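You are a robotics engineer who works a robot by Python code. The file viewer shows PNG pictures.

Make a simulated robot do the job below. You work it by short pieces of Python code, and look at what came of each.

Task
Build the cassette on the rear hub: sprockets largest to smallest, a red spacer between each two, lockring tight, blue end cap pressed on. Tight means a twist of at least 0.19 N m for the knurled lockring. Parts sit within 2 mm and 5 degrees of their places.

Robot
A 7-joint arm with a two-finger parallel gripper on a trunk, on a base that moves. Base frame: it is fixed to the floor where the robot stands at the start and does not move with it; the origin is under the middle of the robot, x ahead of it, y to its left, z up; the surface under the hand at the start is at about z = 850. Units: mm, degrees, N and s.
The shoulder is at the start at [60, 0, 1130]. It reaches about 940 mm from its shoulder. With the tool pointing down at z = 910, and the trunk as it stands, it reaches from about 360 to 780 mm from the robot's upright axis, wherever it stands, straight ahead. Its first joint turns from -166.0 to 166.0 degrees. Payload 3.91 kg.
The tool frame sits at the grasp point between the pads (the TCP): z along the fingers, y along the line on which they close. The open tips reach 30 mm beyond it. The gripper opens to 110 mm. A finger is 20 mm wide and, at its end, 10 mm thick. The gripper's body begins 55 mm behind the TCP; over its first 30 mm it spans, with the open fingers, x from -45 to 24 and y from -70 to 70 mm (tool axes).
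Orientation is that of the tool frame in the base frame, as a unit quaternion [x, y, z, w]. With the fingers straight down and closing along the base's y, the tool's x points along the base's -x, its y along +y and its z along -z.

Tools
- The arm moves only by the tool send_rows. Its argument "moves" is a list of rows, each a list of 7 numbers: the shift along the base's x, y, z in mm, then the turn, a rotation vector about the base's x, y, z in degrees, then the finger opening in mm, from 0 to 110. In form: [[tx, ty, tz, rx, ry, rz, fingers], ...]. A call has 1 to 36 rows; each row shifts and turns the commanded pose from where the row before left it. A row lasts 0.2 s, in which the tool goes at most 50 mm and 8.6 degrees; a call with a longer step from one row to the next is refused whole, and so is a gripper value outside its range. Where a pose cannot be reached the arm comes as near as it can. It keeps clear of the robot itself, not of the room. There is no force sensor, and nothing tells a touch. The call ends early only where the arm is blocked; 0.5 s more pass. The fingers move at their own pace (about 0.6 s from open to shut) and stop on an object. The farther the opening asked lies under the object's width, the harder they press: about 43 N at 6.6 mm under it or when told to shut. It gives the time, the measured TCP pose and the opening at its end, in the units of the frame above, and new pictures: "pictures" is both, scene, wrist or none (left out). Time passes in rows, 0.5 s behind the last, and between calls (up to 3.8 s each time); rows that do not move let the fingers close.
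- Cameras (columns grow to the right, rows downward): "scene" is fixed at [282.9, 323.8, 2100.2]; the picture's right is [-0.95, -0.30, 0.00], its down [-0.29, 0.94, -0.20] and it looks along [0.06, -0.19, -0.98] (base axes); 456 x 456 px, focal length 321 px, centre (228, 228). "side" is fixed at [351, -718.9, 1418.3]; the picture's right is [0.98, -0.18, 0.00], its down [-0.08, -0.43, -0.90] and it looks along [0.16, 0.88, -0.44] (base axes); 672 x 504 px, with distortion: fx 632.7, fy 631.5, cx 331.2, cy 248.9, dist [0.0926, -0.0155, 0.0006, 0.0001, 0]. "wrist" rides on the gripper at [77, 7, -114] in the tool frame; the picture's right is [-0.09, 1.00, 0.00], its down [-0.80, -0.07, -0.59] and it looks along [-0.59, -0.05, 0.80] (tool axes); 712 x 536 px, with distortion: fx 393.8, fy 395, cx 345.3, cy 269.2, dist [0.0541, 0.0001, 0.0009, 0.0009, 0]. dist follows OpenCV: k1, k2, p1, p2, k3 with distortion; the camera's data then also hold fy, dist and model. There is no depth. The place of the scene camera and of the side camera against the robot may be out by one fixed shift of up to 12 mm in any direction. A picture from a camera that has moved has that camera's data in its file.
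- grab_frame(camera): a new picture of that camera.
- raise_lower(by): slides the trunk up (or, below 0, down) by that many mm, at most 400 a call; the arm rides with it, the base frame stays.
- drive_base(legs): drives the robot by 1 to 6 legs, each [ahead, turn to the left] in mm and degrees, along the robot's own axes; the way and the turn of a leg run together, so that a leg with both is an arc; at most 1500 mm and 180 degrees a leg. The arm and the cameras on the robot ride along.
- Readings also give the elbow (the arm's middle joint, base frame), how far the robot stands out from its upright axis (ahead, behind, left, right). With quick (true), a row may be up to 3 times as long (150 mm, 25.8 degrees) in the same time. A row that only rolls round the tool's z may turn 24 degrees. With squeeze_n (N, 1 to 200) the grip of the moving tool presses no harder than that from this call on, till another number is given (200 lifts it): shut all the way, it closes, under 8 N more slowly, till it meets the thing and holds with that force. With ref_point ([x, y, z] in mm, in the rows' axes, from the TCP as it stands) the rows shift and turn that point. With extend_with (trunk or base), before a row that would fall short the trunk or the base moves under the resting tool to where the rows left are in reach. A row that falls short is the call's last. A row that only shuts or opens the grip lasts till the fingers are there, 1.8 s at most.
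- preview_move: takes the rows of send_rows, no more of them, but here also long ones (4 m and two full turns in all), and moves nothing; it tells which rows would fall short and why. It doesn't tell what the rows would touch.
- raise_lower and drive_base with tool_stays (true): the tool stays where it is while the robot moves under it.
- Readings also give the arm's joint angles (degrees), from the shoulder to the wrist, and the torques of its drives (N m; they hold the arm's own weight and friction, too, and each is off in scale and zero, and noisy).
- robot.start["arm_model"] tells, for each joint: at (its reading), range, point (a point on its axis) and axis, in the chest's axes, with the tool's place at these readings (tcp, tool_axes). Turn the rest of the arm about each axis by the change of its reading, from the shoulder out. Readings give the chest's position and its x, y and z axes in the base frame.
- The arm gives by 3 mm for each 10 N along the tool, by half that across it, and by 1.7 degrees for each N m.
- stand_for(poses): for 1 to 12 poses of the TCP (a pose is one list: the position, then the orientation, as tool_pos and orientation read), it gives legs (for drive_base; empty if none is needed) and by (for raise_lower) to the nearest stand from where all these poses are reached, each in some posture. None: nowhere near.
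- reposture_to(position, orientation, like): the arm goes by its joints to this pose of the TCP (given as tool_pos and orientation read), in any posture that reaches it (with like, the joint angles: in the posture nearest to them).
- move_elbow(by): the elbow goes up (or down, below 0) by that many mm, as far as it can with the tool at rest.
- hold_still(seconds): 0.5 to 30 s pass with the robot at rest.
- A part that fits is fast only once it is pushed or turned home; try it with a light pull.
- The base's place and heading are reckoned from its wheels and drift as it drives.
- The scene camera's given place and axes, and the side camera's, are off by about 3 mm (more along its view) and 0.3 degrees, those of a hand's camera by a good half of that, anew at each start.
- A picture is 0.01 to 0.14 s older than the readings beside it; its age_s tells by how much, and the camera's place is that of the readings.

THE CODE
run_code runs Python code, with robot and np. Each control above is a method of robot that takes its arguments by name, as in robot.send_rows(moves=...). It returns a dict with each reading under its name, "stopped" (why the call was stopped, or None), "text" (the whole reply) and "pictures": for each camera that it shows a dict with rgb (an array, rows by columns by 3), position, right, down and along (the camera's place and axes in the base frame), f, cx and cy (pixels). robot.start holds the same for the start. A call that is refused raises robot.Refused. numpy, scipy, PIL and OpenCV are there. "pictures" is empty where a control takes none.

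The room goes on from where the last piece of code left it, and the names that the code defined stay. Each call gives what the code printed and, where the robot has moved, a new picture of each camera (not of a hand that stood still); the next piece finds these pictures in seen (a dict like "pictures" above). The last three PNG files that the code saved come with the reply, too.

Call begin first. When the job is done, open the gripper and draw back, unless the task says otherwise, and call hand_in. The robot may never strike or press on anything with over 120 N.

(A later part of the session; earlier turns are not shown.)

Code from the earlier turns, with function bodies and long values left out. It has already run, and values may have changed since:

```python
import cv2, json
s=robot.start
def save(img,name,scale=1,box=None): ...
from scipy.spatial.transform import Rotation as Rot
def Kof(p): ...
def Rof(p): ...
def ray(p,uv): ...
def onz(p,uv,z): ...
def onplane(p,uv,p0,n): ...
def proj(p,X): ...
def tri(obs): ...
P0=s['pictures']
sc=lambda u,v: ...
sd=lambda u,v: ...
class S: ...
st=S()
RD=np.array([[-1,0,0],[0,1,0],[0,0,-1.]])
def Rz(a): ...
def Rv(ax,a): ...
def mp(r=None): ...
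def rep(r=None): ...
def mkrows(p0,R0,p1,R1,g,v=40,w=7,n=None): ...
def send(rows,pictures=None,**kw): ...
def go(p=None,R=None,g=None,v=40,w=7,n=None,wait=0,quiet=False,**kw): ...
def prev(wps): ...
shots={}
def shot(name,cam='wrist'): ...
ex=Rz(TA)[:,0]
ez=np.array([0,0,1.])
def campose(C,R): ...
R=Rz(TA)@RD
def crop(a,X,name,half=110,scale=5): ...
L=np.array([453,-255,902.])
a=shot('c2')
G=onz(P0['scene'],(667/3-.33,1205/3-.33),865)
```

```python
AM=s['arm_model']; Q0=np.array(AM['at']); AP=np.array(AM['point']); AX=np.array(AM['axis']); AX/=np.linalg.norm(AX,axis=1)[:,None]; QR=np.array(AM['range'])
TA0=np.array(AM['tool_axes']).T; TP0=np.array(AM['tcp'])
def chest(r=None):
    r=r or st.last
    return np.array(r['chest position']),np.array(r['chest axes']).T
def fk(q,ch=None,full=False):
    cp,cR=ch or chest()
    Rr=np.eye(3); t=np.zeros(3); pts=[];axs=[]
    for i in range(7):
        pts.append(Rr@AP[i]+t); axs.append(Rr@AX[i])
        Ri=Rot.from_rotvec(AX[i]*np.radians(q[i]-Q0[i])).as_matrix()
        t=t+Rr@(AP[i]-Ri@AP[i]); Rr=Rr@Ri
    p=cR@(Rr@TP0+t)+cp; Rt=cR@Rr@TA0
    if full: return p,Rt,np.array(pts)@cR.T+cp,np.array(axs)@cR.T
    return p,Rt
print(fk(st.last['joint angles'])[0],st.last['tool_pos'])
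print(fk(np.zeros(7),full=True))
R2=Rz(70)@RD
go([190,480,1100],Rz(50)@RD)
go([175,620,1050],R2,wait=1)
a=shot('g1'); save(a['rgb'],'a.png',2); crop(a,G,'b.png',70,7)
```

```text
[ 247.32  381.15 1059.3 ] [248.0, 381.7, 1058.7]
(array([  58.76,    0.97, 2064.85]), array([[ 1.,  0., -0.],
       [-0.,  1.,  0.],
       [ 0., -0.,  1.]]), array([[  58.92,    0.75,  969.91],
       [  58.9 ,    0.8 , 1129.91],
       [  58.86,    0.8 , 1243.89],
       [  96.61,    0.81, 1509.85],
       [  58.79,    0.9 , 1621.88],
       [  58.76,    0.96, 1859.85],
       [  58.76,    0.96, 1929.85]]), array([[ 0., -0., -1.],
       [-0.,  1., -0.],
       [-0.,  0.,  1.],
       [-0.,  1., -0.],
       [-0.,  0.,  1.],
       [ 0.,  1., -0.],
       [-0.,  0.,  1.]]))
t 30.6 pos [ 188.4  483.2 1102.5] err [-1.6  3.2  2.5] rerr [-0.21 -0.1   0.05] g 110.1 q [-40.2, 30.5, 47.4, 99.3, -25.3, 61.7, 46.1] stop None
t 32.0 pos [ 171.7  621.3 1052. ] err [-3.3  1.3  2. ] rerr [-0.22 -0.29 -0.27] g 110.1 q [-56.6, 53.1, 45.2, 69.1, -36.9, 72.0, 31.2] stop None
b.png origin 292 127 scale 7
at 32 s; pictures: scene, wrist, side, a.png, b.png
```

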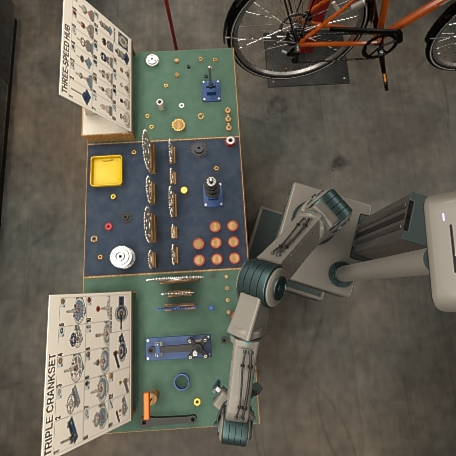

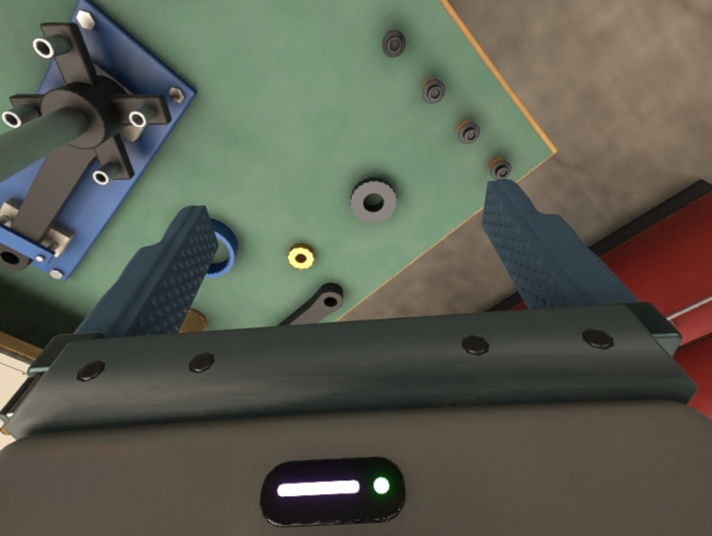

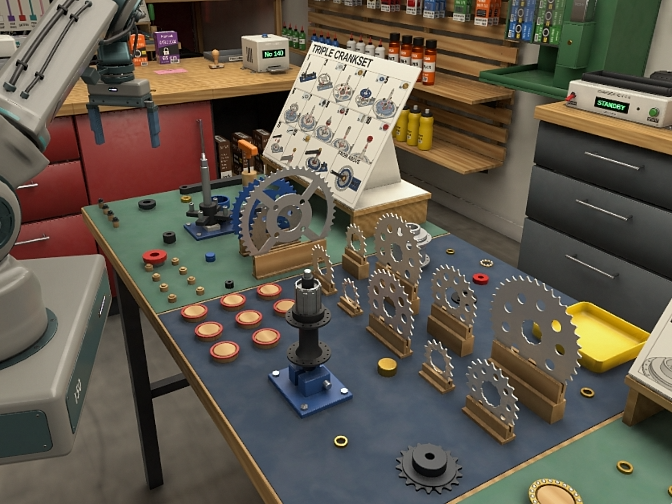

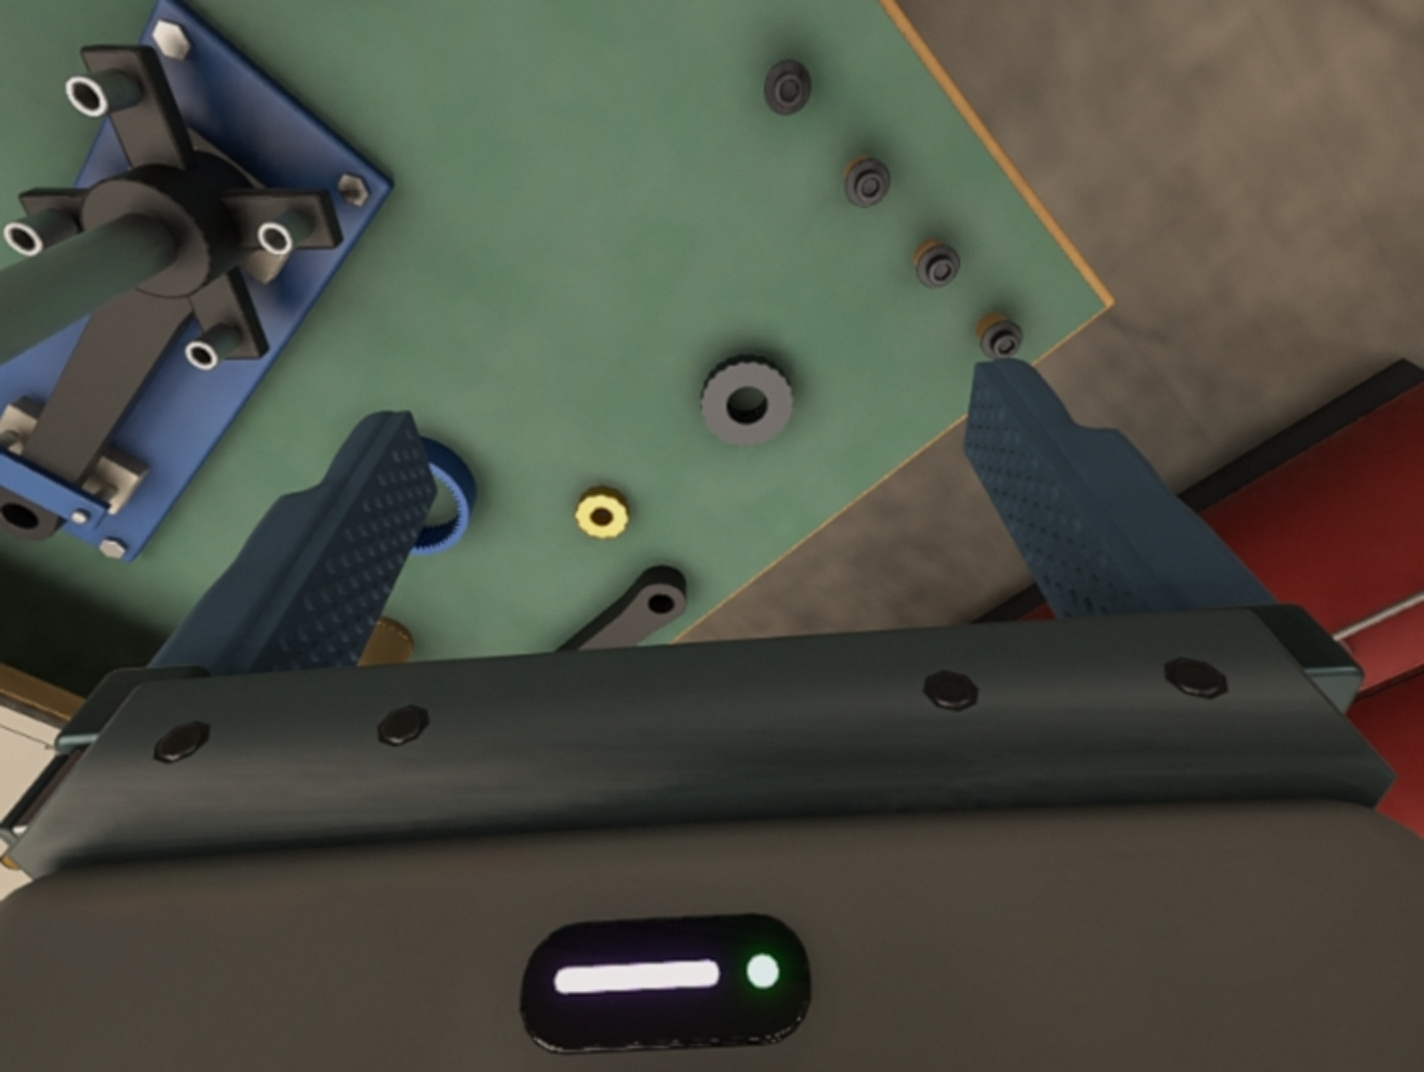

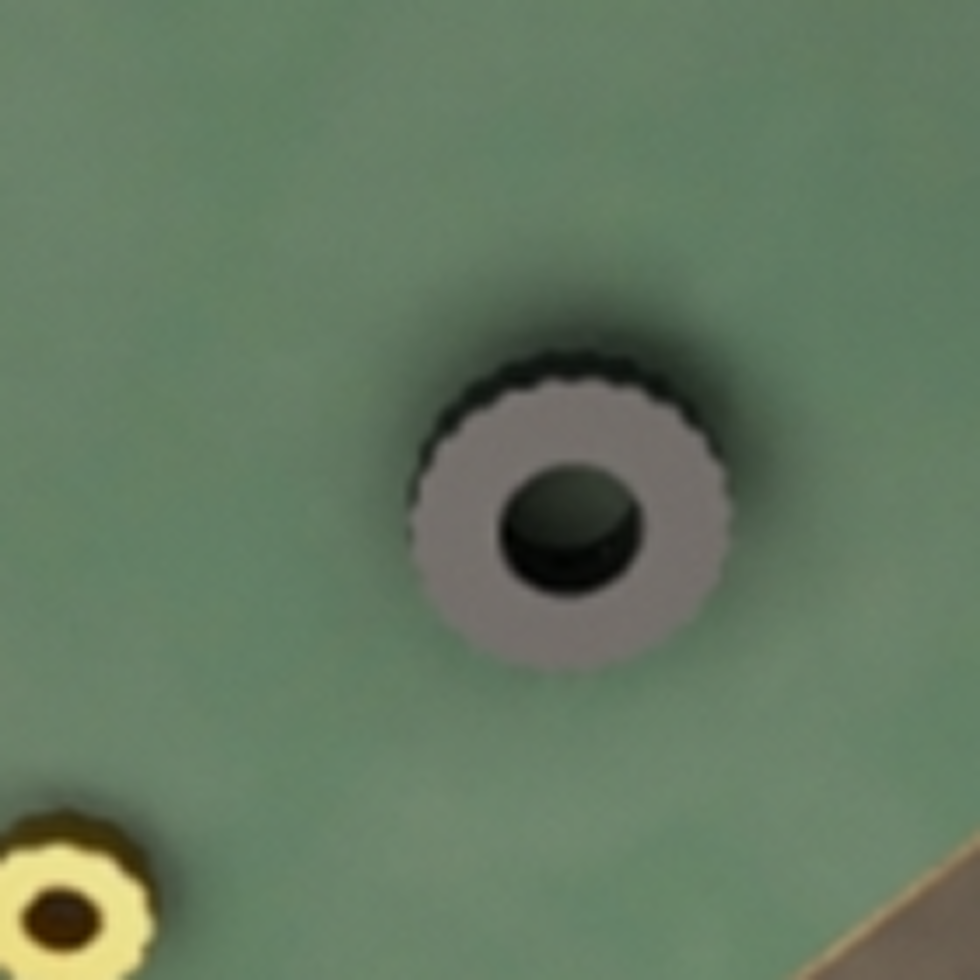

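```python
from scipy.optimize import least_squares
def ik(p,R,q0,wq=None,ch=None,qref=None):
    qref=np.array(q0 if qref is None else qref,float); wq=np.ones(7)*0.01 if wq is None else np.array(wq)
    def f(q):
        pp,RR=fk(q,ch); return np.r_[pp-p,5*Rot.from_matrix(RR@R.T).as_rotvec(degrees=True),wq*(q-qref)]
    r=least_squares(f,np.clip(q0,QR[:,0]+.1,QR[:,1]-.1),bounds=(QR[:,0],QR[:,1]))
    return r.x,np.linalg.norm(r.fun[:6])
go([190,480,1130],Rz(50)@RD)
go([380,170,1130],R)
print(st.last['text'])
SP0=np.array([[409.94,95.42],[345.71,71.04],[450.91,179.22],[386.87,154.17],[323.25,130.07],[428.42,239.21],[363.31,214.72],[300.32,190.91]])
C=np.array([380,160,865.])
def lookpose(T,yaw,tilt,dist,ang=18,roll=0):
    # tool pose such that point T lies 'ang' degrees off the tool z (toward -x) at distance dist from the camera
    Rt=Rz(yaw)@Rv([0,1,0],-tilt)@Rv([1,0,0],roll)@RD
    d=Rt@np.array([-np.sin(np.radians(ang)),0,np.cos(np.radians(ang))])
    return campose(T-d*dist,Rt),Rt
cal=[(20,0,260,20,0),(20,-20,260,20,0),(20,15,260,25,0),(20,0,260,20,20),(20,0,280,20,-20),(70,0,270,20,0),(120,0,280,20,0),(170,-10,280,20,0),(-30,0,290,20,0),(-75,-10,290,20,0)]
for c in cal:
    p,Rt=lookpose(C,*c); q,e=ik(p,Rt,st.last['joint angles']); print(c,p,q,round(e,2))
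```

```text
t 33.4 pos [ 190.2  482.3 1129.4] err [ 0.2  2.3 -0.6] rerr [-0.06 -0.15 -0.2 ] g 110.1 q [-39.5, 28.3, 47.9, 97.2, -23.0, 64.9, 44.2] stop None
t 35.9 pos [ 381.   172.5 1133.5] err [1.  2.5 3.5] rerr [ 0.09  0.13 -0.11] g 110.1 q [5.7, 3.4, 35.0, 122.1, -2.2, 55.2, 10.1] stop None
time: 35.9
tool_pos: [381.0, 172.5, 1133.5]
orientation: [-0.177, 0.984, 0.001, -0.001]
grip_width: 110.1
joint angles: [5.7, 3.4, 35.0, 122.1, -2.2, 55.2, 10.1]
joint torques: [-0.41, -7.79, 0.95, -6.97, -0.01, 0.13, 0.07]
elbow: [115.9, 14.1, 1506.3]
joints allow a turn about the tool's z of: [160.0, -180.0]
trunk travel left (down, up): [-575.0, 35.0]
robot x, y, heading: [-1.5, 0.5, 0.0]
stands out: [439.0, 250.0, 264.0, 258.0]
chest position: [-0.8, -0.0, 1129.7]
chest axes: [[1.0, 0.0, 0.0001], [0.0, 1.0, -0.0004], [-0.0001, 0.0004, 1.0]]
(20, 0, 260, 20, 0) [371.19 149.34 995.32] [ -1.25  17.41  27.   134.5  -15.32  30.8   20.43] 0.0
(20, -20, 260, 20, 0) [413.75 164.83 991.54] [ -3.36  32.11  25.99 113.5  -12.59  57.96  16.84] 0.0
(20, 15, 260, 25, 0) [322.97 131.79 973.99] [ -5.5   13.4   24.03 147.   -39.74  11.84  46.84] 28.75
(20, 0, 260, 20, 20) [386.29 107.86 985.07] [ 29.56  25.28  41.5  133.82   6.4   30.57 -15.97] 0.0
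(20, 0, 280, 20, -20) [ 347.17  195.32 1007.52] [-21.51  20.2   26.28 129.99 -36.94  47.92  56.13] 0.0
(70, 0, 270, 20, 0) [ 381.33  143.19 1004.72] [ 11.22  18.9   39.46 132.98 -21.5   34.1  -25.24] 0.0
(120, 0, 280, 20, 0) [ 395.44  147.25 1014.11] [ 22.72  23.75  53.6  130.02 -30.61  39.48 -67.03] 0.0
(170, -10, 280, 20, 0) [ 373.92  168.18 1015.11] [ 21.82  21.04  60.48 136.66 -48.16  35.04 -93.42] 0.0
(-30, 0, 290, 20, 0) [ 357.29  165.03 1023.51] [ -7.74  12.09  23.04 134.19  -8.18  34.93  67.06] 0.0
(-75, -10, 290, 20, 0) [ 374.71  152.71 1024.96] [ -3.82  12.53  17.65 133.43  11.12  34.04  86.85] 0.0
at 36 s; pictures: scene, wrist, side
```

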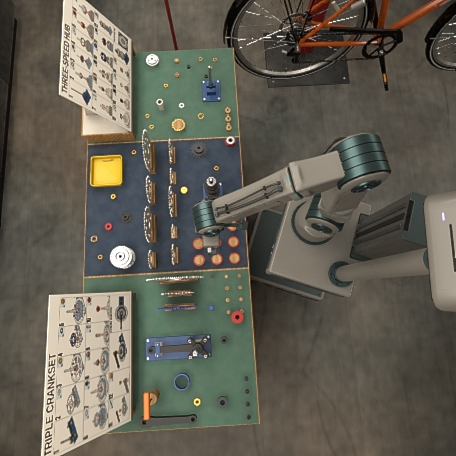

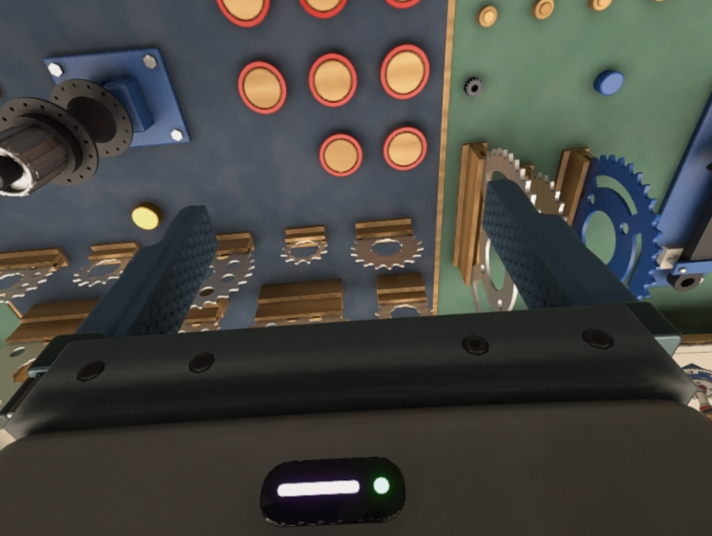

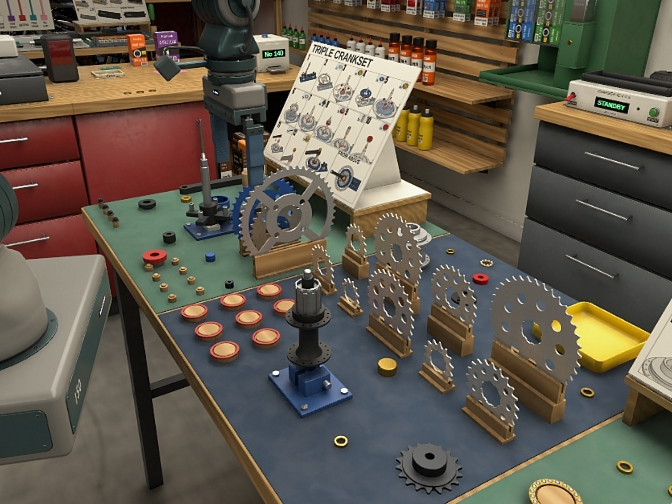

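```python
cal=[(20,0,290,20,0),(20,0,200,18,0),(20,-20,260,20,0),(20,8,300,25,0),(20,0,280,20,15),(20,0,280,20,-18),(70,0,270,20,0),(120,0,280,20,0),(160,-10,290,20,0),(90,0,230,18,0),(20,0,250,14,0),(-30,0,290,20,0),(-75,-10,290,20,0),(-30,0,230,18,0)]
for i,c in enumerate(cal):
    p,Rt=lookpose(C,*c); go(p,Rt,v=30,w=8,wait=2); shot('k%d'%i)
go([390,160,1100],R)
def mosaic(imgs,name,cols=3,scale=1):
    h=max(i.shape[0] for i in imgs); w=max(i.shape[1] for i in imgs)
    rows=(len(imgs)+cols-1)//cols; M=np.zeros((rows*h,cols*w,3),np.uint8)
    for k,i in enumerate(imgs): M[k//cols*h:k//cols*h+i.shape[0],k%cols*w:k%cols*w+i.shape[1]]=i
    save(M,name,scale)
mosaic([shots['k%d'%i]['rgb'][:340] for i in range(len(cal))],'a.png',3,0.75)
```

```text
t 37.3 pos [ 360.7  146.6 1024.6] err [-0.85  0.77  1.09] rerr [-0.02  0.11  0.04] g 110.1 q [3.3, 12.1, 31.8, 135.1, -11.0, 35.3, 17.0] stop None
t 38.6 pos [395.8 158.8 943. ] err [-0.87  0.18  1.79] rerr [-0.02  0.11  0.04] g 110.1 q [-4.2, 28.0, 24.1, 130.8, -25.9, 25.9, 29.5] stop None
t 39.8 pos [414.4 166.2 993. ] err [0.65 1.37 1.46] rerr [-0.22 -0.04 -0.08] g 110.1 q [-0.3, 32.7, 30.3, 113.5, -15.1, 58.8, 19.4] stop None
t 41.1 pos [ 322.2  131.6 1013.9] err [ 6.78  2.56 -0.53] rerr [-0.55  1.03  0.06] g 110.1 q [5.9, 5.2, 34.5, 146.9, -11.0, 22.4, 18.1] stop None
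t 42.3 pos [ 382.4  114.6 1007.8] err [4.52 3.64 0.58] rerr [-0.46  0.95  0.47] g 110.1 q [23.8, 19.4, 38.7, 133.2, 4.8, 34.6, -10.8] stop None
t 44.0 pos [ 355.2  193.8 1010.1] err [6.32 3.17 1.12] rerr [-0.68  1.35 -0.53] g 110.1 q [-22.0, 19.7, 23.4, 128.7, -32.7, 47.6, 50.6] stop None
t 45.8 pos [ 386.2  147.  1006.3] err [4.87 3.81 1.58] rerr [-1.41  0.41  0.21] g 110.1 q [8.4, 19.3, 37.5, 131.6, -21.8, 35.8, -24.7] stop None
t 47.7 pos [ 399.4  150.8 1014.3] err [3.96 3.55 0.19] rerr [-1.32 -0.69 -0.  ] g 110.1 q [19.0, 22.9, 50.5, 129.2, -30.4, 39.8, -66.5] stop None
t 49.4 pos [ 382.2  172.8 1026.4] err [5.14 4.28 1.44] rerr [-0.42 -1.12  0.09] g 110.1 q [17.5, 18.6, 56.6, 134.5, -44.1, 37.0, -87.0] stop None
t 51.9 pos [391.8 169.7 970.2] err [4.8  3.77 0.46] rerr [-1.54 -0.08  0.  ] g 110.1 q [5.0, 27.0, 37.9, 130.2, -33.2, 33.2, -31.3] stop None
t 54.2 pos [401.7 163.5 993.3] err [ 3.78  4.43 -0.27] rerr [-0.6   1.41 -0.3 ] g 110.1 q [-4.9, 21.4, 23.5, 127.7, -14.6, 34.8, 19.4] stop None
t 56.1 pos [ 360.8  168.5 1024. ] err [3.51 3.47 0.49] rerr [ 0.63  1.02 -0.13] g 110.1 q [-14.5, 12.3, 15.4, 133.0, -3.8, 35.7, 63.0] stop None
t 58.0 pos [ 376.8  156.5 1025.7] err [2.09 3.79 0.74] rerr [ 1.07  0.47 -0.13] g 110.1 q [-10.2, 12.7, 10.5, 132.6, 15.4, 35.0, 82.8] stop None
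t 59.8 pos [386.  152.4 969.8] err [4.37 1.43 0.06] rerr [0.61 1.38 0.09] g 110.1 q [-12.0, 21.7, 14.1, 132.1, -8.6, 28.0, 62.7] stop None
t 61.8 pos [ 393.2  163.7 1100. ] err [3.2 3.7 0. ] rerr [-0.56  1.18  0.01] g 110.1 q [-0.9, 7.7, 27.1, 123.1, -4.2, 51.5, 10.0] stop None
at 62 s; pictures: scene, wrist, side, a.png
```

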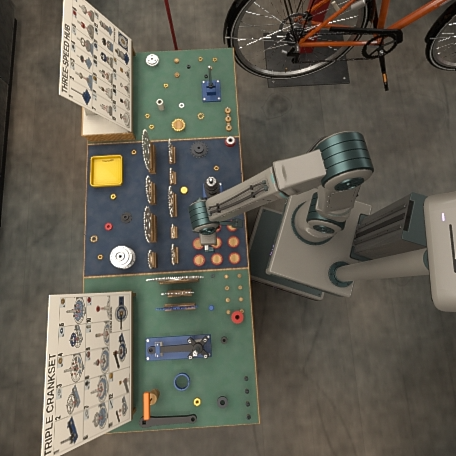

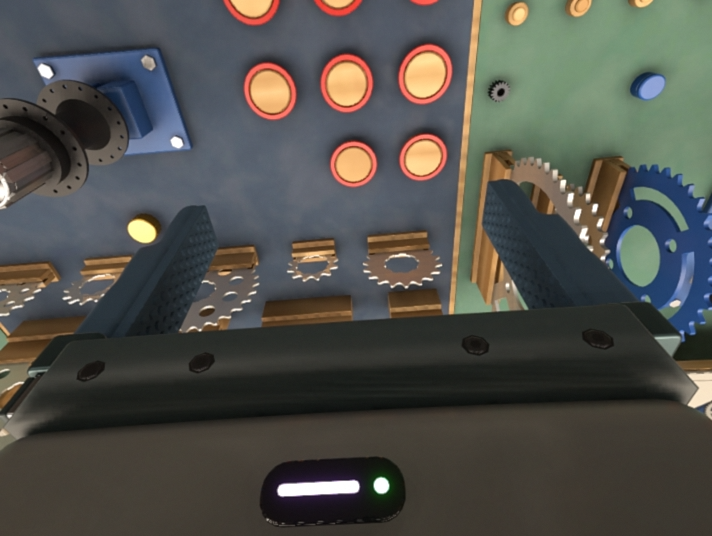

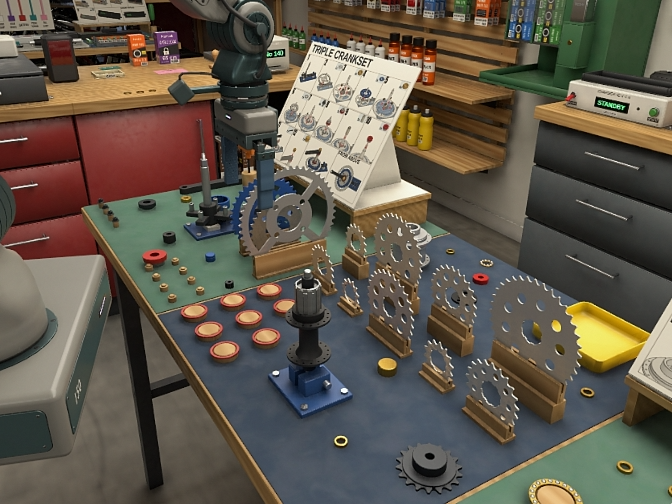

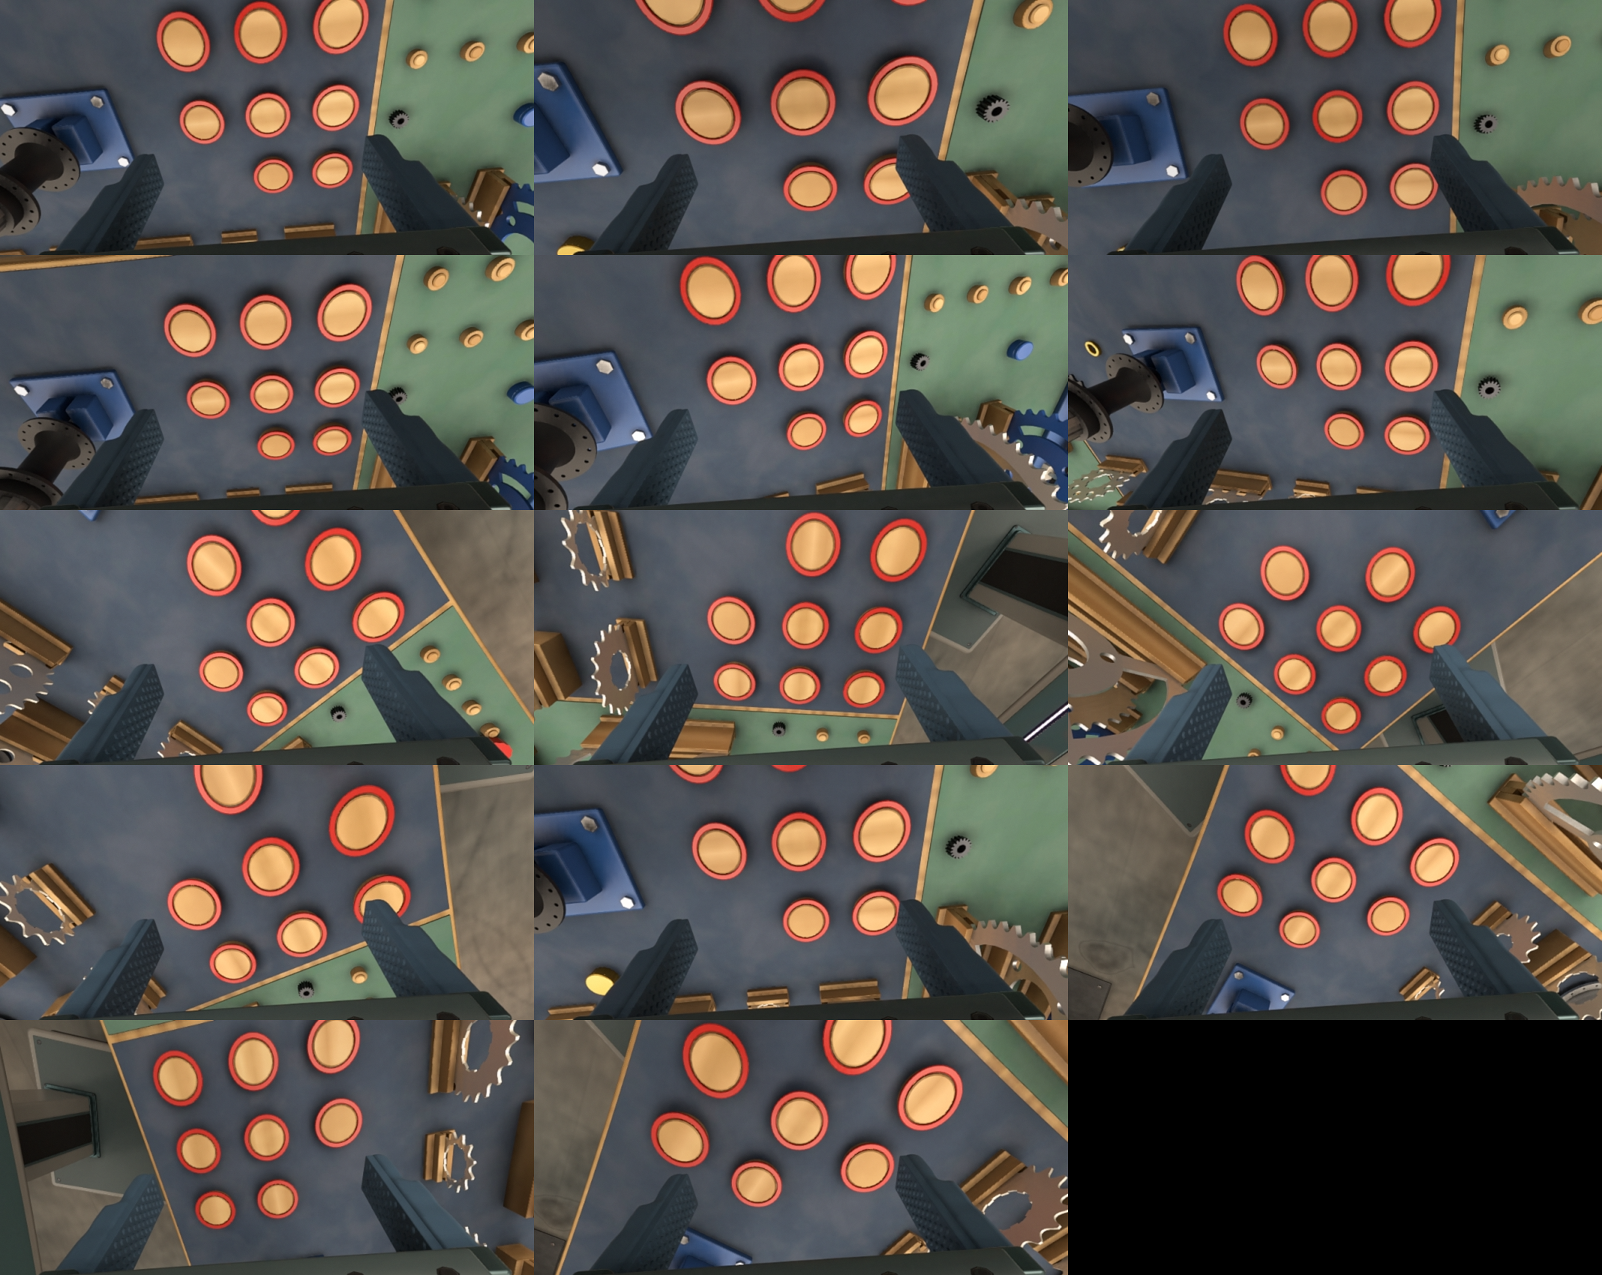

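```python
from scipy.ndimage import map_coordinates, gaussian_filter
st.p=st.p+np.array([3.7,3.5,0.4]); st.R=Rot.from_rotvec([-.5,1.2,0],degrees=True).as_matrix()@st.R
# nominal mount
Ms=[];ts=[]
for k,a in shots.items():
    Ms.append(a['tR'].T@Rof(a)); ts.append(a['tR'].T@(a['position']-a['tp']))
MR0=Rot.from_matrix(Ms).mean().as_matrix(); Mt0=np.mean(ts,0); print(MR0,Mt0,np.std(ts,0))
def toolpose(a):
    Rt=Rof(a)@MR0.T; return a['position']-Rt@Mt0,Rt
HE=np.zeros(6)
def cam(a,he=None,d=None):
    he=HE if he is None else he
    p,Rt=toolpose(a)
    if d is None: d=a.get('d')
    if d is not None: p=p+d[:3]; Rt=Rot.from_rotvec(d[3:],degrees=True).as_matrix()@Rt
    Rc=Rt@Rot.from_rotvec(he[3:],degrees=True).as_matrix()@MR0
    b={k:a[k] for k in('f','fy','cx','cy','dist','rgb')}
    b.update(position=p+Rt@(Mt0+he[:3]),right=Rc[:,0],down=Rc[:,1],along=Rc[:,2]); return b
# gripper mask (open)
gm=np.zeros((536,712),np.uint8)
cv2.fillPoly(gm,[np.array([(0,536),(0,395),(22,365),(45,330),(72,328),(135,240),(155,236),(178,200),(212,200),(224,245),(185,326),(520,303),(477,222),(482,176),(512,174),(540,208),(562,210),(632,296),(655,296),(688,335),(712,380),(712,536)])],1)
def ringpts(a,c,r0):
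    im=a['rgb'].astype(float); red=(im[...,0]-im[...,1])/(im[...,0]+20)
    b=cam(a); out=[]
    for t in np.linspace(0,2*np.pi,48,endpoint=False):
        rr=np.linspace(r0-6,r0+6,61); uv=proj(b,c+np.outer(rr,[np.cos(t),np.sin(t),0]))
        if uv.min()<2 or uv[:,0].max()>709 or uv[:,1].max()>533 or gm[uv[:,1].astype(int),uv[:,0].astype(int)].any(): continue
        e=map_coordinates(im[...,0]-im[...,1],[uv[:,1],uv[:,0]],order=1)
        i=np.argmax(e)
        if e[i]<85 or i>50: continue
        lo=e[min(i+25,60)]; th=(e[i]+lo)/2
        j=i+np.argmax(e[i:]<th)
        if j==i: continue
        f=(e[j-1]-th)/(e[j-1]-e[j]); out.append(uv[j-1]+f*(uv[j]-uv[j-1]))
    return np.array(out)
# initial centres from blobs
def redblobs(a):
    im=a['rgb'].astype(int); m=((im[...,0]-im[...,1]>85)&(gm==0)).astype(np.uint8)
    cs,_=cv2.findContours(m,cv2.RETR_EXTERNAL,cv2.CHAIN_APPROX_NONE)
    return [cv2.fitEllipse(c)[0] for c in cs if cv2.contourArea(c)>700 and c[:,0,1].min()>1]
obs=[[] for _ in range(8)]
names=['k%d'%i for i in range(14)]
for n in names:
    a=shots[n]
    for u in redblobs(a):
        X=onz(a,u,863); d=np.linalg.norm(SP0-X[:2],axis=1)
        if d.min()<20: obs[d.argmin()].append((a,u))
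SP=np.array([tri(o)[0] for o in obs]); print(SP,[len(o) for o in obs])
```

```text
[[-0.09 -0.8  -0.59]
 [ 1.   -0.07 -0.05]
 [-0.   -0.59  0.8 ]] [  77.16    7.19 -114.39] [0.8  0.9  0.77]
[[404.68 101.96 859.94]
 [340.72  77.35 859.96]
 [445.49 186.45 859.6 ]
 [381.64 161.95 859.59]
 [317.53 137.29 859.63]
 [422.56 246.76 859.1 ]
 [358.55 221.99 859.57]
 [295.19 196.52 861.21]] [13, 9, 14, 14, 9, 10, 13, 6]
at 62 s; pictures: none, as the robot has not moved
```

```python
E={(n,j):ringpts(shots[n],SP[j],21.5) for n in names for j in range(8)}
E={k:v for k,v in E.items() if len(v)>15}
def res(x):
    he=x[:6]; z=x[6]; r0=x[7]; th=x[8]; cs=x[9:25].reshape(8,2); ds=x[25:].reshape(-1,6); out=[]
    for i,n in enumerate(names):
        b=cam(shots[n],he,ds[i])
        for j in range(8):
            if (n,j) not in E: continue
            d=ray(b,E[n,j]); o=b['position']
            rs=[np.linalg.norm(o[:2]+d[:,:2]*((zz-o[2])/d[:,2])[:,None]-cs[j],axis=1) for zz in (z,z-th)]
            out.append((np.minimum(*rs)-r0)/0.3)
    out+= [(ds[:,:3]/0.5).ravel(),(ds[:,3:]/0.1).ravel(),he[:3]/2,he[3:]/0.25]
    return np.concatenate(out)
x0=np.r_[np.zeros(6),SP[:,2].mean()+1,21.5,2.5,SP[:,:2].ravel(),np.zeros(6*len(names))]
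sol=least_squares(res,x0,loss='soft_l1'); x=sol.x
print('he',x[:6],'z,r,th',x[6:9]); print(x[9:25].reshape(8,2)); print(x[25:].reshape(-1,6)); print(np.std(sol.fun[:-90])*0.3)
cov=np.linalg.inv(sol.jac.T@sol.jac); print(np.sqrt(np.diag(cov))[:12])
```

```text
he [ 1.22 -0.51  1.83 -0.12 -0.14  0.04] z,r,th [860.42  21.53   0.92]
[[404.57 102.29]
 [341.28  78.04]
 [445.01 186.07]
 [381.74 161.85]
 [318.43 137.61]
 [422.21 245.63]
 [358.91 221.42]
 [295.59 197.2 ]]
[[ 1.39 -0.51 -0.61 -0.02 -0.03 -0.06]
 [-0.19 -0.53  0.8   0.06 -0.1  -0.07]
 [-0.62 -0.15 -0.86 -0.06  0.06 -0.02]
 [-0.52  0.4   0.82 -0.   -0.08  0.08]
 [-0.47 -0.59  0.48 -0.    0.05 -0.01]
 [ 0.04  0.05  0.03  0.   -0.01 -0.05]
 [-1.04  0.26 -0.03 -0.01  0.06  0.04]
 [ 0.47  0.64 -0.65 -0.03  0.02  0.04]
 [ 0.23  0.5   0.24 -0.01 -0.01  0.03]
 [-0.46  0.08  0.77 -0.01  0.1   0.13]
 [-0.28  0.03  0.91  0.04  0.   -0.06]
 [ 0.84 -0.79 -0.53 -0.11  0.    0.07]
 [ 1.7   1.03 -0.77 -0.01  0.05 -0.02]
 [ 0.45 -0.25 -0.33 -0.03  0.02 -0.02]]
0.07389275752446463
[0.64 0.39 1.87 0.04 0.04 0.16 1.25 0.14 0.06 0.35 0.5  0.47]
at 62 s; pictures: none, as the robot has not moved
```

```python
HE=x[:6].copy(); SP=np.c_[x[9:25].reshape(8,2),np.full(8,x[6])]
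for i,n in enumerate(names): shots[n]['d']=x[25:].reshape(-1,6)[i]
TA=20.96; ex=Rz(TA)[:,0]; ey=Rz(TA)[:,1]; R=Rz(TA)@RD
s1=cam(shots['s1']); s2=cam(shots['s2']); w0=cam(dict(P0['wrist'])); h1=cam(shots['h1']); h2=cam(shots['h2'])
f2=lambda u,v:(u/2-.25,v/2-.25); f3=lambda u,v:(230+u/3-.33,v/3-.33)
O={'A1':[(w0,f3(513,742)),(s2,f2(58,444))],
'A2':[(s1,f2(560,415)),(s2,f2(236,424)),(h1,f2(553,547))],
'A3':[(w0,f3(1053,552)),(s1,f2(753,420)),(h1,f2(812,566))],
'A4':[(w0,f3(1340,390)),(s1,f2(934,381)),(s2,f2(603,390))],
'A5':[(s1,f2(1107,373)),(s2,f2(755,383)),(h1,f2(1301,501))],
'B1':[(w0,f3(633,927)),(s1,f2(434,600)),(s2,f2(98,608))],
'B2':[(s1,f2(682,556)),(P0['side'],sd(878,352))],
'B3':[(w0,f3(1400,665)),(s1,f2(920,554)),(s2,f2(585,562))],
'B4':[(s2,f2(790,517)),(P0['side'],sd(585,185))]}
H=tri([(h1,f2(690,302)),(h2,(215+637/5-.4,680/5-.4)),(s1,f2(643,170)),(s2,f2(30,182)),(w0,(581,89))]);print(H); H=H[0]
def tab(X): X=np.array(X)-[H[0],H[1],0]; return X@Rz(TA)
def untab(a,b,z): return np.array([H[0],H[1],0])+a*ex+b*ey+z*ez
C0={}
for k,o in O.items():
    X,e=tri(o); C0[k]=X; print(k,X,tab(X),e)
r=go(st.p+[0,0,10],pictures='wrist'); a=r['pictures']['wrist']; p_,R_=mp(r); print(R_.T@(a['position']-p_))
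a=shot('x'); print(R_.T@(a['position']-p_))
```

```text
(array([ 453.72,  -20.72, 1032.93]), [array([0.5, 1.4]), array([-1.7, -0.2]), array([0.8, 0.1]), array([-0.3, -0. ]), array([-0.3, -0.7])])
A1 [ 668.13 -130.82  893.42] [ 160.84 -179.52  893.42] [array([-0.2, -0.8]), array([-0.1,  0.9])]
A2 [633.5  -38.07 880.41] [161.68 -80.52 880.41] [array([0.4, 0.7]), array([-0.4,  0.1]), array([-0.1, -1. ])]
A3 [586.41  67.35 917.21] [155.41  34.77 917.21] [array([-0. , -0.3]), array([-0.2,  0.3]), array([0.2, 0.1])]
A4 [550.45 171.66 880.78] [159.15 145.04 880.78] [array([-1.5,  0. ]), array([1.6, 0.1]), array([-0.6,  0.3])]
A5 [516.89 255.96 892.34] [157.96 235.77 892.34] [array([0.7, 0.1]), array([-0.3,  0.5]), array([-0.4, -0.9])]
B1 [732.39 -85.88 953.78] [ 236.92 -160.54  953.78] [array([0.1, 1.4]), array([ 0.5, -1.1]), array([-0.1, -0.4])]
B2 [671.94  49.98 940.83] [229.07 -12.05 940.83] [array([-0. ,  0.2]), array([-0.1,  0.1])]
B3 [630.05 183.6  944.9 ] [237.75 127.71 944.9 ] [array([-0.8, -0.8]), array([0.6, 0.8]), array([-0.3,  0. ])]
B4 [578.11 296.52 925.57] [229.64 251.75 925.57] [array([ 0.1, -0.4]), array([ 0.2, -0.2])]
t 62.5 pos [ 394.1  163.5 1109.3] err [ 0.4  0.  -1.1] rerr [ 0.03  0.11 -0.11] g 110.1 q [-0.7, 6.9, 27.0, 122.2, -3.7, 53.0, 9.5] stop None
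[  76.4     6.7  -114.47]
[  76.4     6.7  -114.47]
at 62 s; pictures: scene, wrist, side
```

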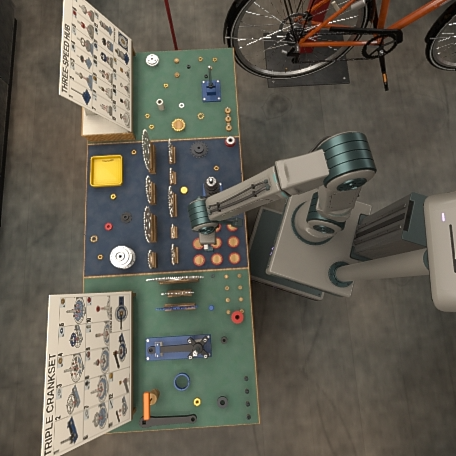

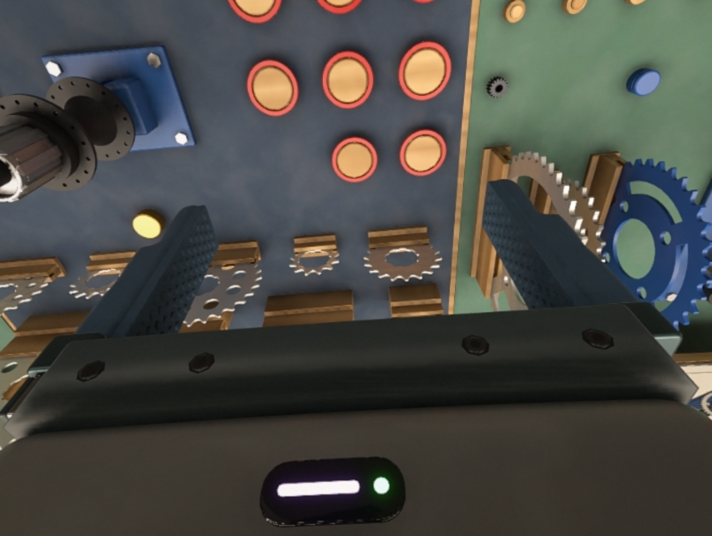

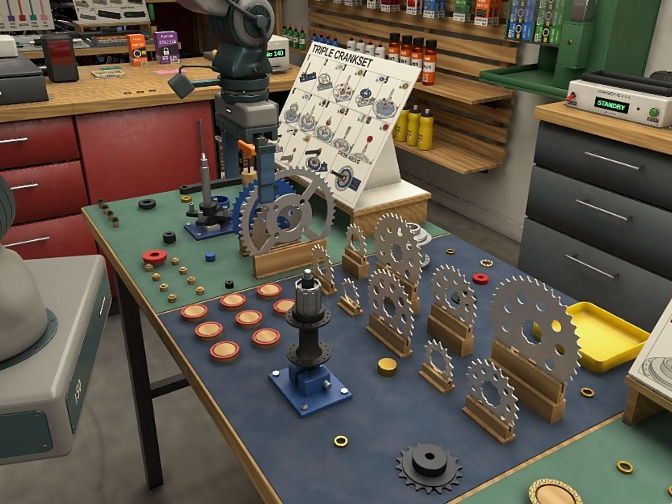

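```python
RAD={'B1':86,'B3':71,'A3':59,'B2':51,'A1':44,'A5':39,'B4':34,'A2':30,'A4':26}
def discpts(c,u,v,r,step=6):
    g=np.mgrid[-r:r+.1:step,-r:r+.1:step].reshape(2,-1).T; g=g[np.linalg.norm(g,axis=1)<=r]
    t=np.linspace(0,2*np.pi,int(r*2)+8); g=np.r_[g,np.c_[r*np.cos(t),r*np.sin(t)]]
    return np.array(c)+np.outer(g[:,0],u)+np.outer(g[:,1],v)
OBS={k:discpts(C0[k],ey,ez,RAD[k]) for k in RAD}
def cyl(c,r,z0,z1): return np.concatenate([discpts([c[0],c[1],z],ex,ey,r,10) for z in np.arange(z0,z1+.1,(z1-z0)/max(1,int((z1-z0)/6)))])
OBS['hub']=np.r_[cyl(H,34,850,975),cyl(H,18,975,1015),cyl(H,8,1015,1033)]
c1=cam(shots['c1']);c2=cam(shots['c2']);g1=cam(shots['g1'])
X,e=tri([(c1,f2(545,565)),(s2,f2(950,390))]); print('chainring',tab(X),e)
OBS['cr1']=discpts(X,ex,ez,100)
OBS['cr3']=discpts(untab(tab(X)[0],tab(X)[1]+90,935),ex,ez,80)
OBS['spindle']=cyl([318,535],12,850,1040)
OBS['t3']=cyl(onz(w0,(142,228),890),10,850,1030)
print('t3',OBS['t3'].mean(0))
def boxd(P,lo,hi):
    d=np.maximum(np.array(lo)-P,P-np.array(hi)); return np.linalg.norm(np.maximum(d,0),axis=1)+np.minimum(d.max(1),0)
def handboxes(g):
    h=g/2
    return {'f1':([-10,h,0],[10,h+10,30]),'f2':([-10,-h-10,0],[10,-h,30]),'f1b':([-10,h,-55],[10,h+20,5]),'f2b':([-10,-h-20,-55],[10,-h,5]),
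     'body':([-45,-70,-85],[24,70,-55]),'body2':([-48,-70,-140],[45,70,-85]),'wr':([-55,-55,-260],[55,55,-140]),'cam':([55,-25,-165],[120,40,-95])}
def clear(p,Rt,g=None,skip=()):
    g=st.g if g is None else g; best=(1e9,)
    for k,P in OBS.items():
        if k in skip: continue
        Q=(P-p)@Rt
        if np.linalg.norm(Q,axis=1).min()>330: continue
        for n,(lo,hi) in handboxes(g).items():
            d=boxd(Q,lo,hi).min()
            if d<best[0]: best=(round(d,1),k,n)
    for n,(lo,hi) in handboxes(g).items():
        cs=np.array([[a,b,c] for a in(lo[0],hi[0]) for b in(lo[1],hi[1]) for c in(lo[2],hi[2])])@Rt.T+p
        if cs[:,2].min()-850<best[0]: best=(round(cs[:,2].min()-850,1),'table',n)
    return best
def interp(p0,R0,p1,R1,n):
    rv=Rot.from_matrix(R1@R0.T).as_rotvec()
    return [(p0+(np.array(p1)-p0)*t,Rot.from_rotvec(rv*t).as_matrix()@R0) for t in np.linspace(0,1,n+1)[1:]]
def pathclear(p1,R1,g=None,skip=(),p0=None,R0=None,n=10):
    p0=st.p if p0 is None else p0; R0=st.R if R0 is None else R0
    return min(clear(p,Rt,g,skip) for p,Rt in interp(p0,R0,p1,R1,n))
def sgo(p,Rt=None,g=None,m=12,skip=(),**kw):
    Rt=st.R if Rt is None else Rt
    c=pathclear(p,Rt,g,skip)
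    if c[0]<m: raise RuntimeError('clearance '+str(c))
    return go(p,Rt,g,**kw)
for k in C0:
    for tilt,ang,dist in [(30,25,220),(20,27,200)]:
        p,Rt=lookpose(C0[k],TA,tilt,dist,ang); q,e=ik(p,Rt,[0,20,0,100,0,50,0]); print(k,tab(p),clear(p,Rt),q,round(e,1))
```

```text
chainring [145.52 331.58 949.44] [array([-0.9, -2. ]), array([0.7, 1.7])]
t3 [ 612.48 -464.28  940.  ]
A1 [ 104.31 -186.52  959.38] (np.float64(39.5), 'A1', 'f1') [ 49.28  44.85  35.44 105.63  -9.38  14.23 -39.38] 0.0
A1 [ 125.91 -186.52  949.03] (np.float64(20.1), 'A1', 'f1') [ 33.42  44.61  20.39  96.64  -2.48  25.33 -39.36] 0.0
A2 [105.15 -87.52 946.37] (np.float64(4.1), 'hub', 'body2') [ 38.64  39.26  30.97 118.3  -17.14   2.5  -21.82] 0.0
A2 [126.76 -87.52 936.02] (np.float64(9.1), 'A3', 'f1') [ 25.03  40.12  19.51 109.13  -6.65  15.42 -26.55] 0.0
A3 [ 98.88  27.77 983.17] (np.float64(-0.7), 'hub', 'cam') [ 20.18  26.71  23.81 129.26 -12.74  -2.13  -9.39] 0.0
A3 [120.49  27.77 972.82] (np.float64(-3.8), 'hub', 'cam') [  9.12  29.66  14.53 119.61  -4.    12.49 -14.82] 0.0
A4 [102.62 138.04 946.74] (np.float64(29.2), 'A3', 'f2') [-13.58  28.79   4.22 133.04  -0.41 -11.7   -3.8 ] 0.0
A4 [124.23 138.04 936.39] (np.float64(11.5), 'A3', 'f2') [-15.57  32.22   2.61 123.1   -2.65   4.73  -0.81] 0.0
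A5 [101.44 228.77 958.3 ] (np.float64(27.8), 'cr1', 'f1b') [-38.77  27.46  -8.09 132.25  12.95  -9.17  -1.72] 0.0
A5 [123.04 228.77 947.95] (np.float64(23.7), 'A5', 'f1') [-35.76  31.09  -6.5  122.37   0.11   6.96   9.71] 0.0
B1 [ 180.39 -167.54 1019.74] (np.float64(32.9), 'B1', 'f2') [ 34.88  41.01  27.19  94.4    1.68  23.59 -39.83] 0.0
B1 [ 202.   -167.54 1009.39] (np.float64(15.5), 'B1', 'f1') [ 21.92  44.12  14.3   83.25   1.89  36.76 -35.31] 0.0
B2 [ 172.54  -19.05 1006.79] (np.float64(9.4), 'hub', 'cam') [ 21.13  32.38  24.32 112.37  -4.86   9.85 -19.77] 0.0
B2 [194.15 -19.05 996.44] (np.float64(16.4), 'B2', 'f1') [  9.11  35.82  12.92 101.67  -1.31  24.4  -19.67] 0.0
B3 [ 181.23  120.71 1010.86] (np.float64(31.2), 'A3', 'f2') [-10.    27.2    6.88 117.36  -3.06   5.72  -2.7 ] 0.0
B3 [ 202.83  120.71 1000.51] (np.float64(15.3), 'B3', 'f2') [-11.83  32.41   5.73 106.33  -3.87  21.47  -1.46] 0.0
B4 [173.11 244.75 991.53] (np.float64(11.8), 'cr1', 'f1b') [-42.32  29.71 -12.52 118.15   3.02   3.26   9.1 ] 0.0
B4 [194.72 244.75 981.18] (np.float64(11.8), 'cr1', 'f1b') [-33.    34.06  -2.87 107.32  -5.44  19.01  14.78] 0.0
at 62 s; pictures: none, as the robot has not moved
```

```python
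def shot(name,cam_='wrist'):
    r=robot.grab_frame(camera=cam_); a=dict(r['pictures'][cam_]); a['tp'],a['tR']=mp(); a['cp'],a['cR']=st.p.copy(),st.R.copy()
    if cam_=='wrist':
        p,Rt=toolpose(a)   # average the two noisy readings
        a['d']=np.r_[(a['tp']-p)/2,Rot.from_matrix(a['tR']@Rt.T).as_rotvec(degrees=True)/2]
    shots[name]=a; return a
def rect(b,c,u,v,half,res=0.25):
    n=int(2*half/res); g=(np.arange(n)-(n-1)/2)*res
    U,V=np.meshgrid(g,-g); X=np.array(c)+U.reshape(-1,1)*u+V.reshape(-1,1)*v
    uv=proj(b,X).astype(np.float32).reshape(n,n,2)
    return cv2.remap(b['rgb'],uv[...,0],uv[...,1],cv2.INTER_CUBIC)
def viewspr(k,name,yaw=0,opts=((18,29,200),(18,29,225),(15,29,250),(10,28,250),(5,28,280),(0,28,300)),m=15):
    for tilt,ang,dist in opts:
        p,Rt=lookpose(C0[k],TA+yaw,tilt,dist,ang)
        if clear(p,Rt)[0]>m: break
    else: raise RuntimeError('no view')
    if pathclear(p,Rt)[0]<m-3:
        zz=max(st.p[2],p[2])
        for zz in np.arange(zz+20,1200,20):
            a=np.r_[st.p[:2],zz]; b=np.r_[p[:2],zz]
            if pathclear(b,Rt,p0=a)[0]>m: break
        sgo(a,m=8,quiet=True); sgo(b,Rt,quiet=True)
    sgo(p,Rt,m=8,v=25,wait=2); return shot(name)
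ims=[]
for k in ['A5','B4','B3','A4','A3','B2','A2','A1','B1']:
    a=viewspr(k,k+'_0'); ims.append(rect(cam(a),C0[k],-ey,ez,RAD[k]+6,(RAD[k]+6)/250))
mosaic(ims,'a.png',3,1)
save(rect(cam(shots['B1_0']),C0['B1'],-ey,ez,25,0.05),'b.png')
```

```text
t 64.8 pos [484.1 233.1 945. ] err [ 0.02 -2.8   0.89] rerr [-0.19  0.3  -0.22] g 110.1 q [-25.4, 31.5, 5.5, 121.6, -31.5, 11.0, 39.1] stop None
t 66.6 pos [ 523.9  265.2 1077.3] err [ 2.91 -1.95  0.85] rerr [-0.    0.   -0.23] g 110.1 q [-11.0, 31.7, 26.2, 93.8, -15.8, 58.2, 21.5] stop None
t 68.6 pos [597.4 161.8 996.9] err [ 0.15 -1.73  0.23] rerr [-0.15 -0.05 -0.09] g 110.1 q [-0.8, 34.4, 20.1, 105.4, -23.2, 25.6, 14.6] stop None
t 71.7 pos [518.1 152.3 932.8] err [0.45 0.7  0.24] rerr [-0.15 -0.05 -0.09] g 110.1 q [-10.6, 33.0, 8.7, 122.2, -27.4, 8.1, 22.9] stop None
t 73.5 pos [537.4  41.5 986.5] err [0.87 0.75 0.46] rerr [-0.15 -0.05 -0.09] g 110.1 q [21.4, 28.4, 28.7, 121.7, -26.7, 17.4, 5.9] stop None
t 76.5 pos [640.6  28.4 992.4] err [ 1.46 -1.52 -0.21] rerr [-0.26 -0.07 -0.11] g 110.1 q [20.6, 39.3, 29.2, 100.7, -25.3, 28.8, 0.0] stop None
t 79.7 pos [585.7 -64.8 949.8] err [ 2.08 -0.13  0.57] rerr [-0.15  0.08 -0.22] g 110.1 q [33.4, 39.1, 29.1, 111.6, -25.7, 19.3, -10.0] stop None
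t 81.2 pos [ 634.3 -150.5  945.2] err [-1.02  0.38  0.01] rerr [-0.15  0.08 -0.22] g 110.1 q [41.3, 48.0, 32.7, 96.0, -25.1, 29.1, -21.0] stop None
t 82.6 pos [ 699.4 -106.9 1006.8] err [-0.19 -0.95  1.25] rerr [-0.15  0.08 -0.22] g 110.1 q [33.1, 48.4, 33.5, 82.4, -22.8, 40.8, -17.9] stop None
at 83 s; pictures: scene, wrist, side, a.png, b.png
```

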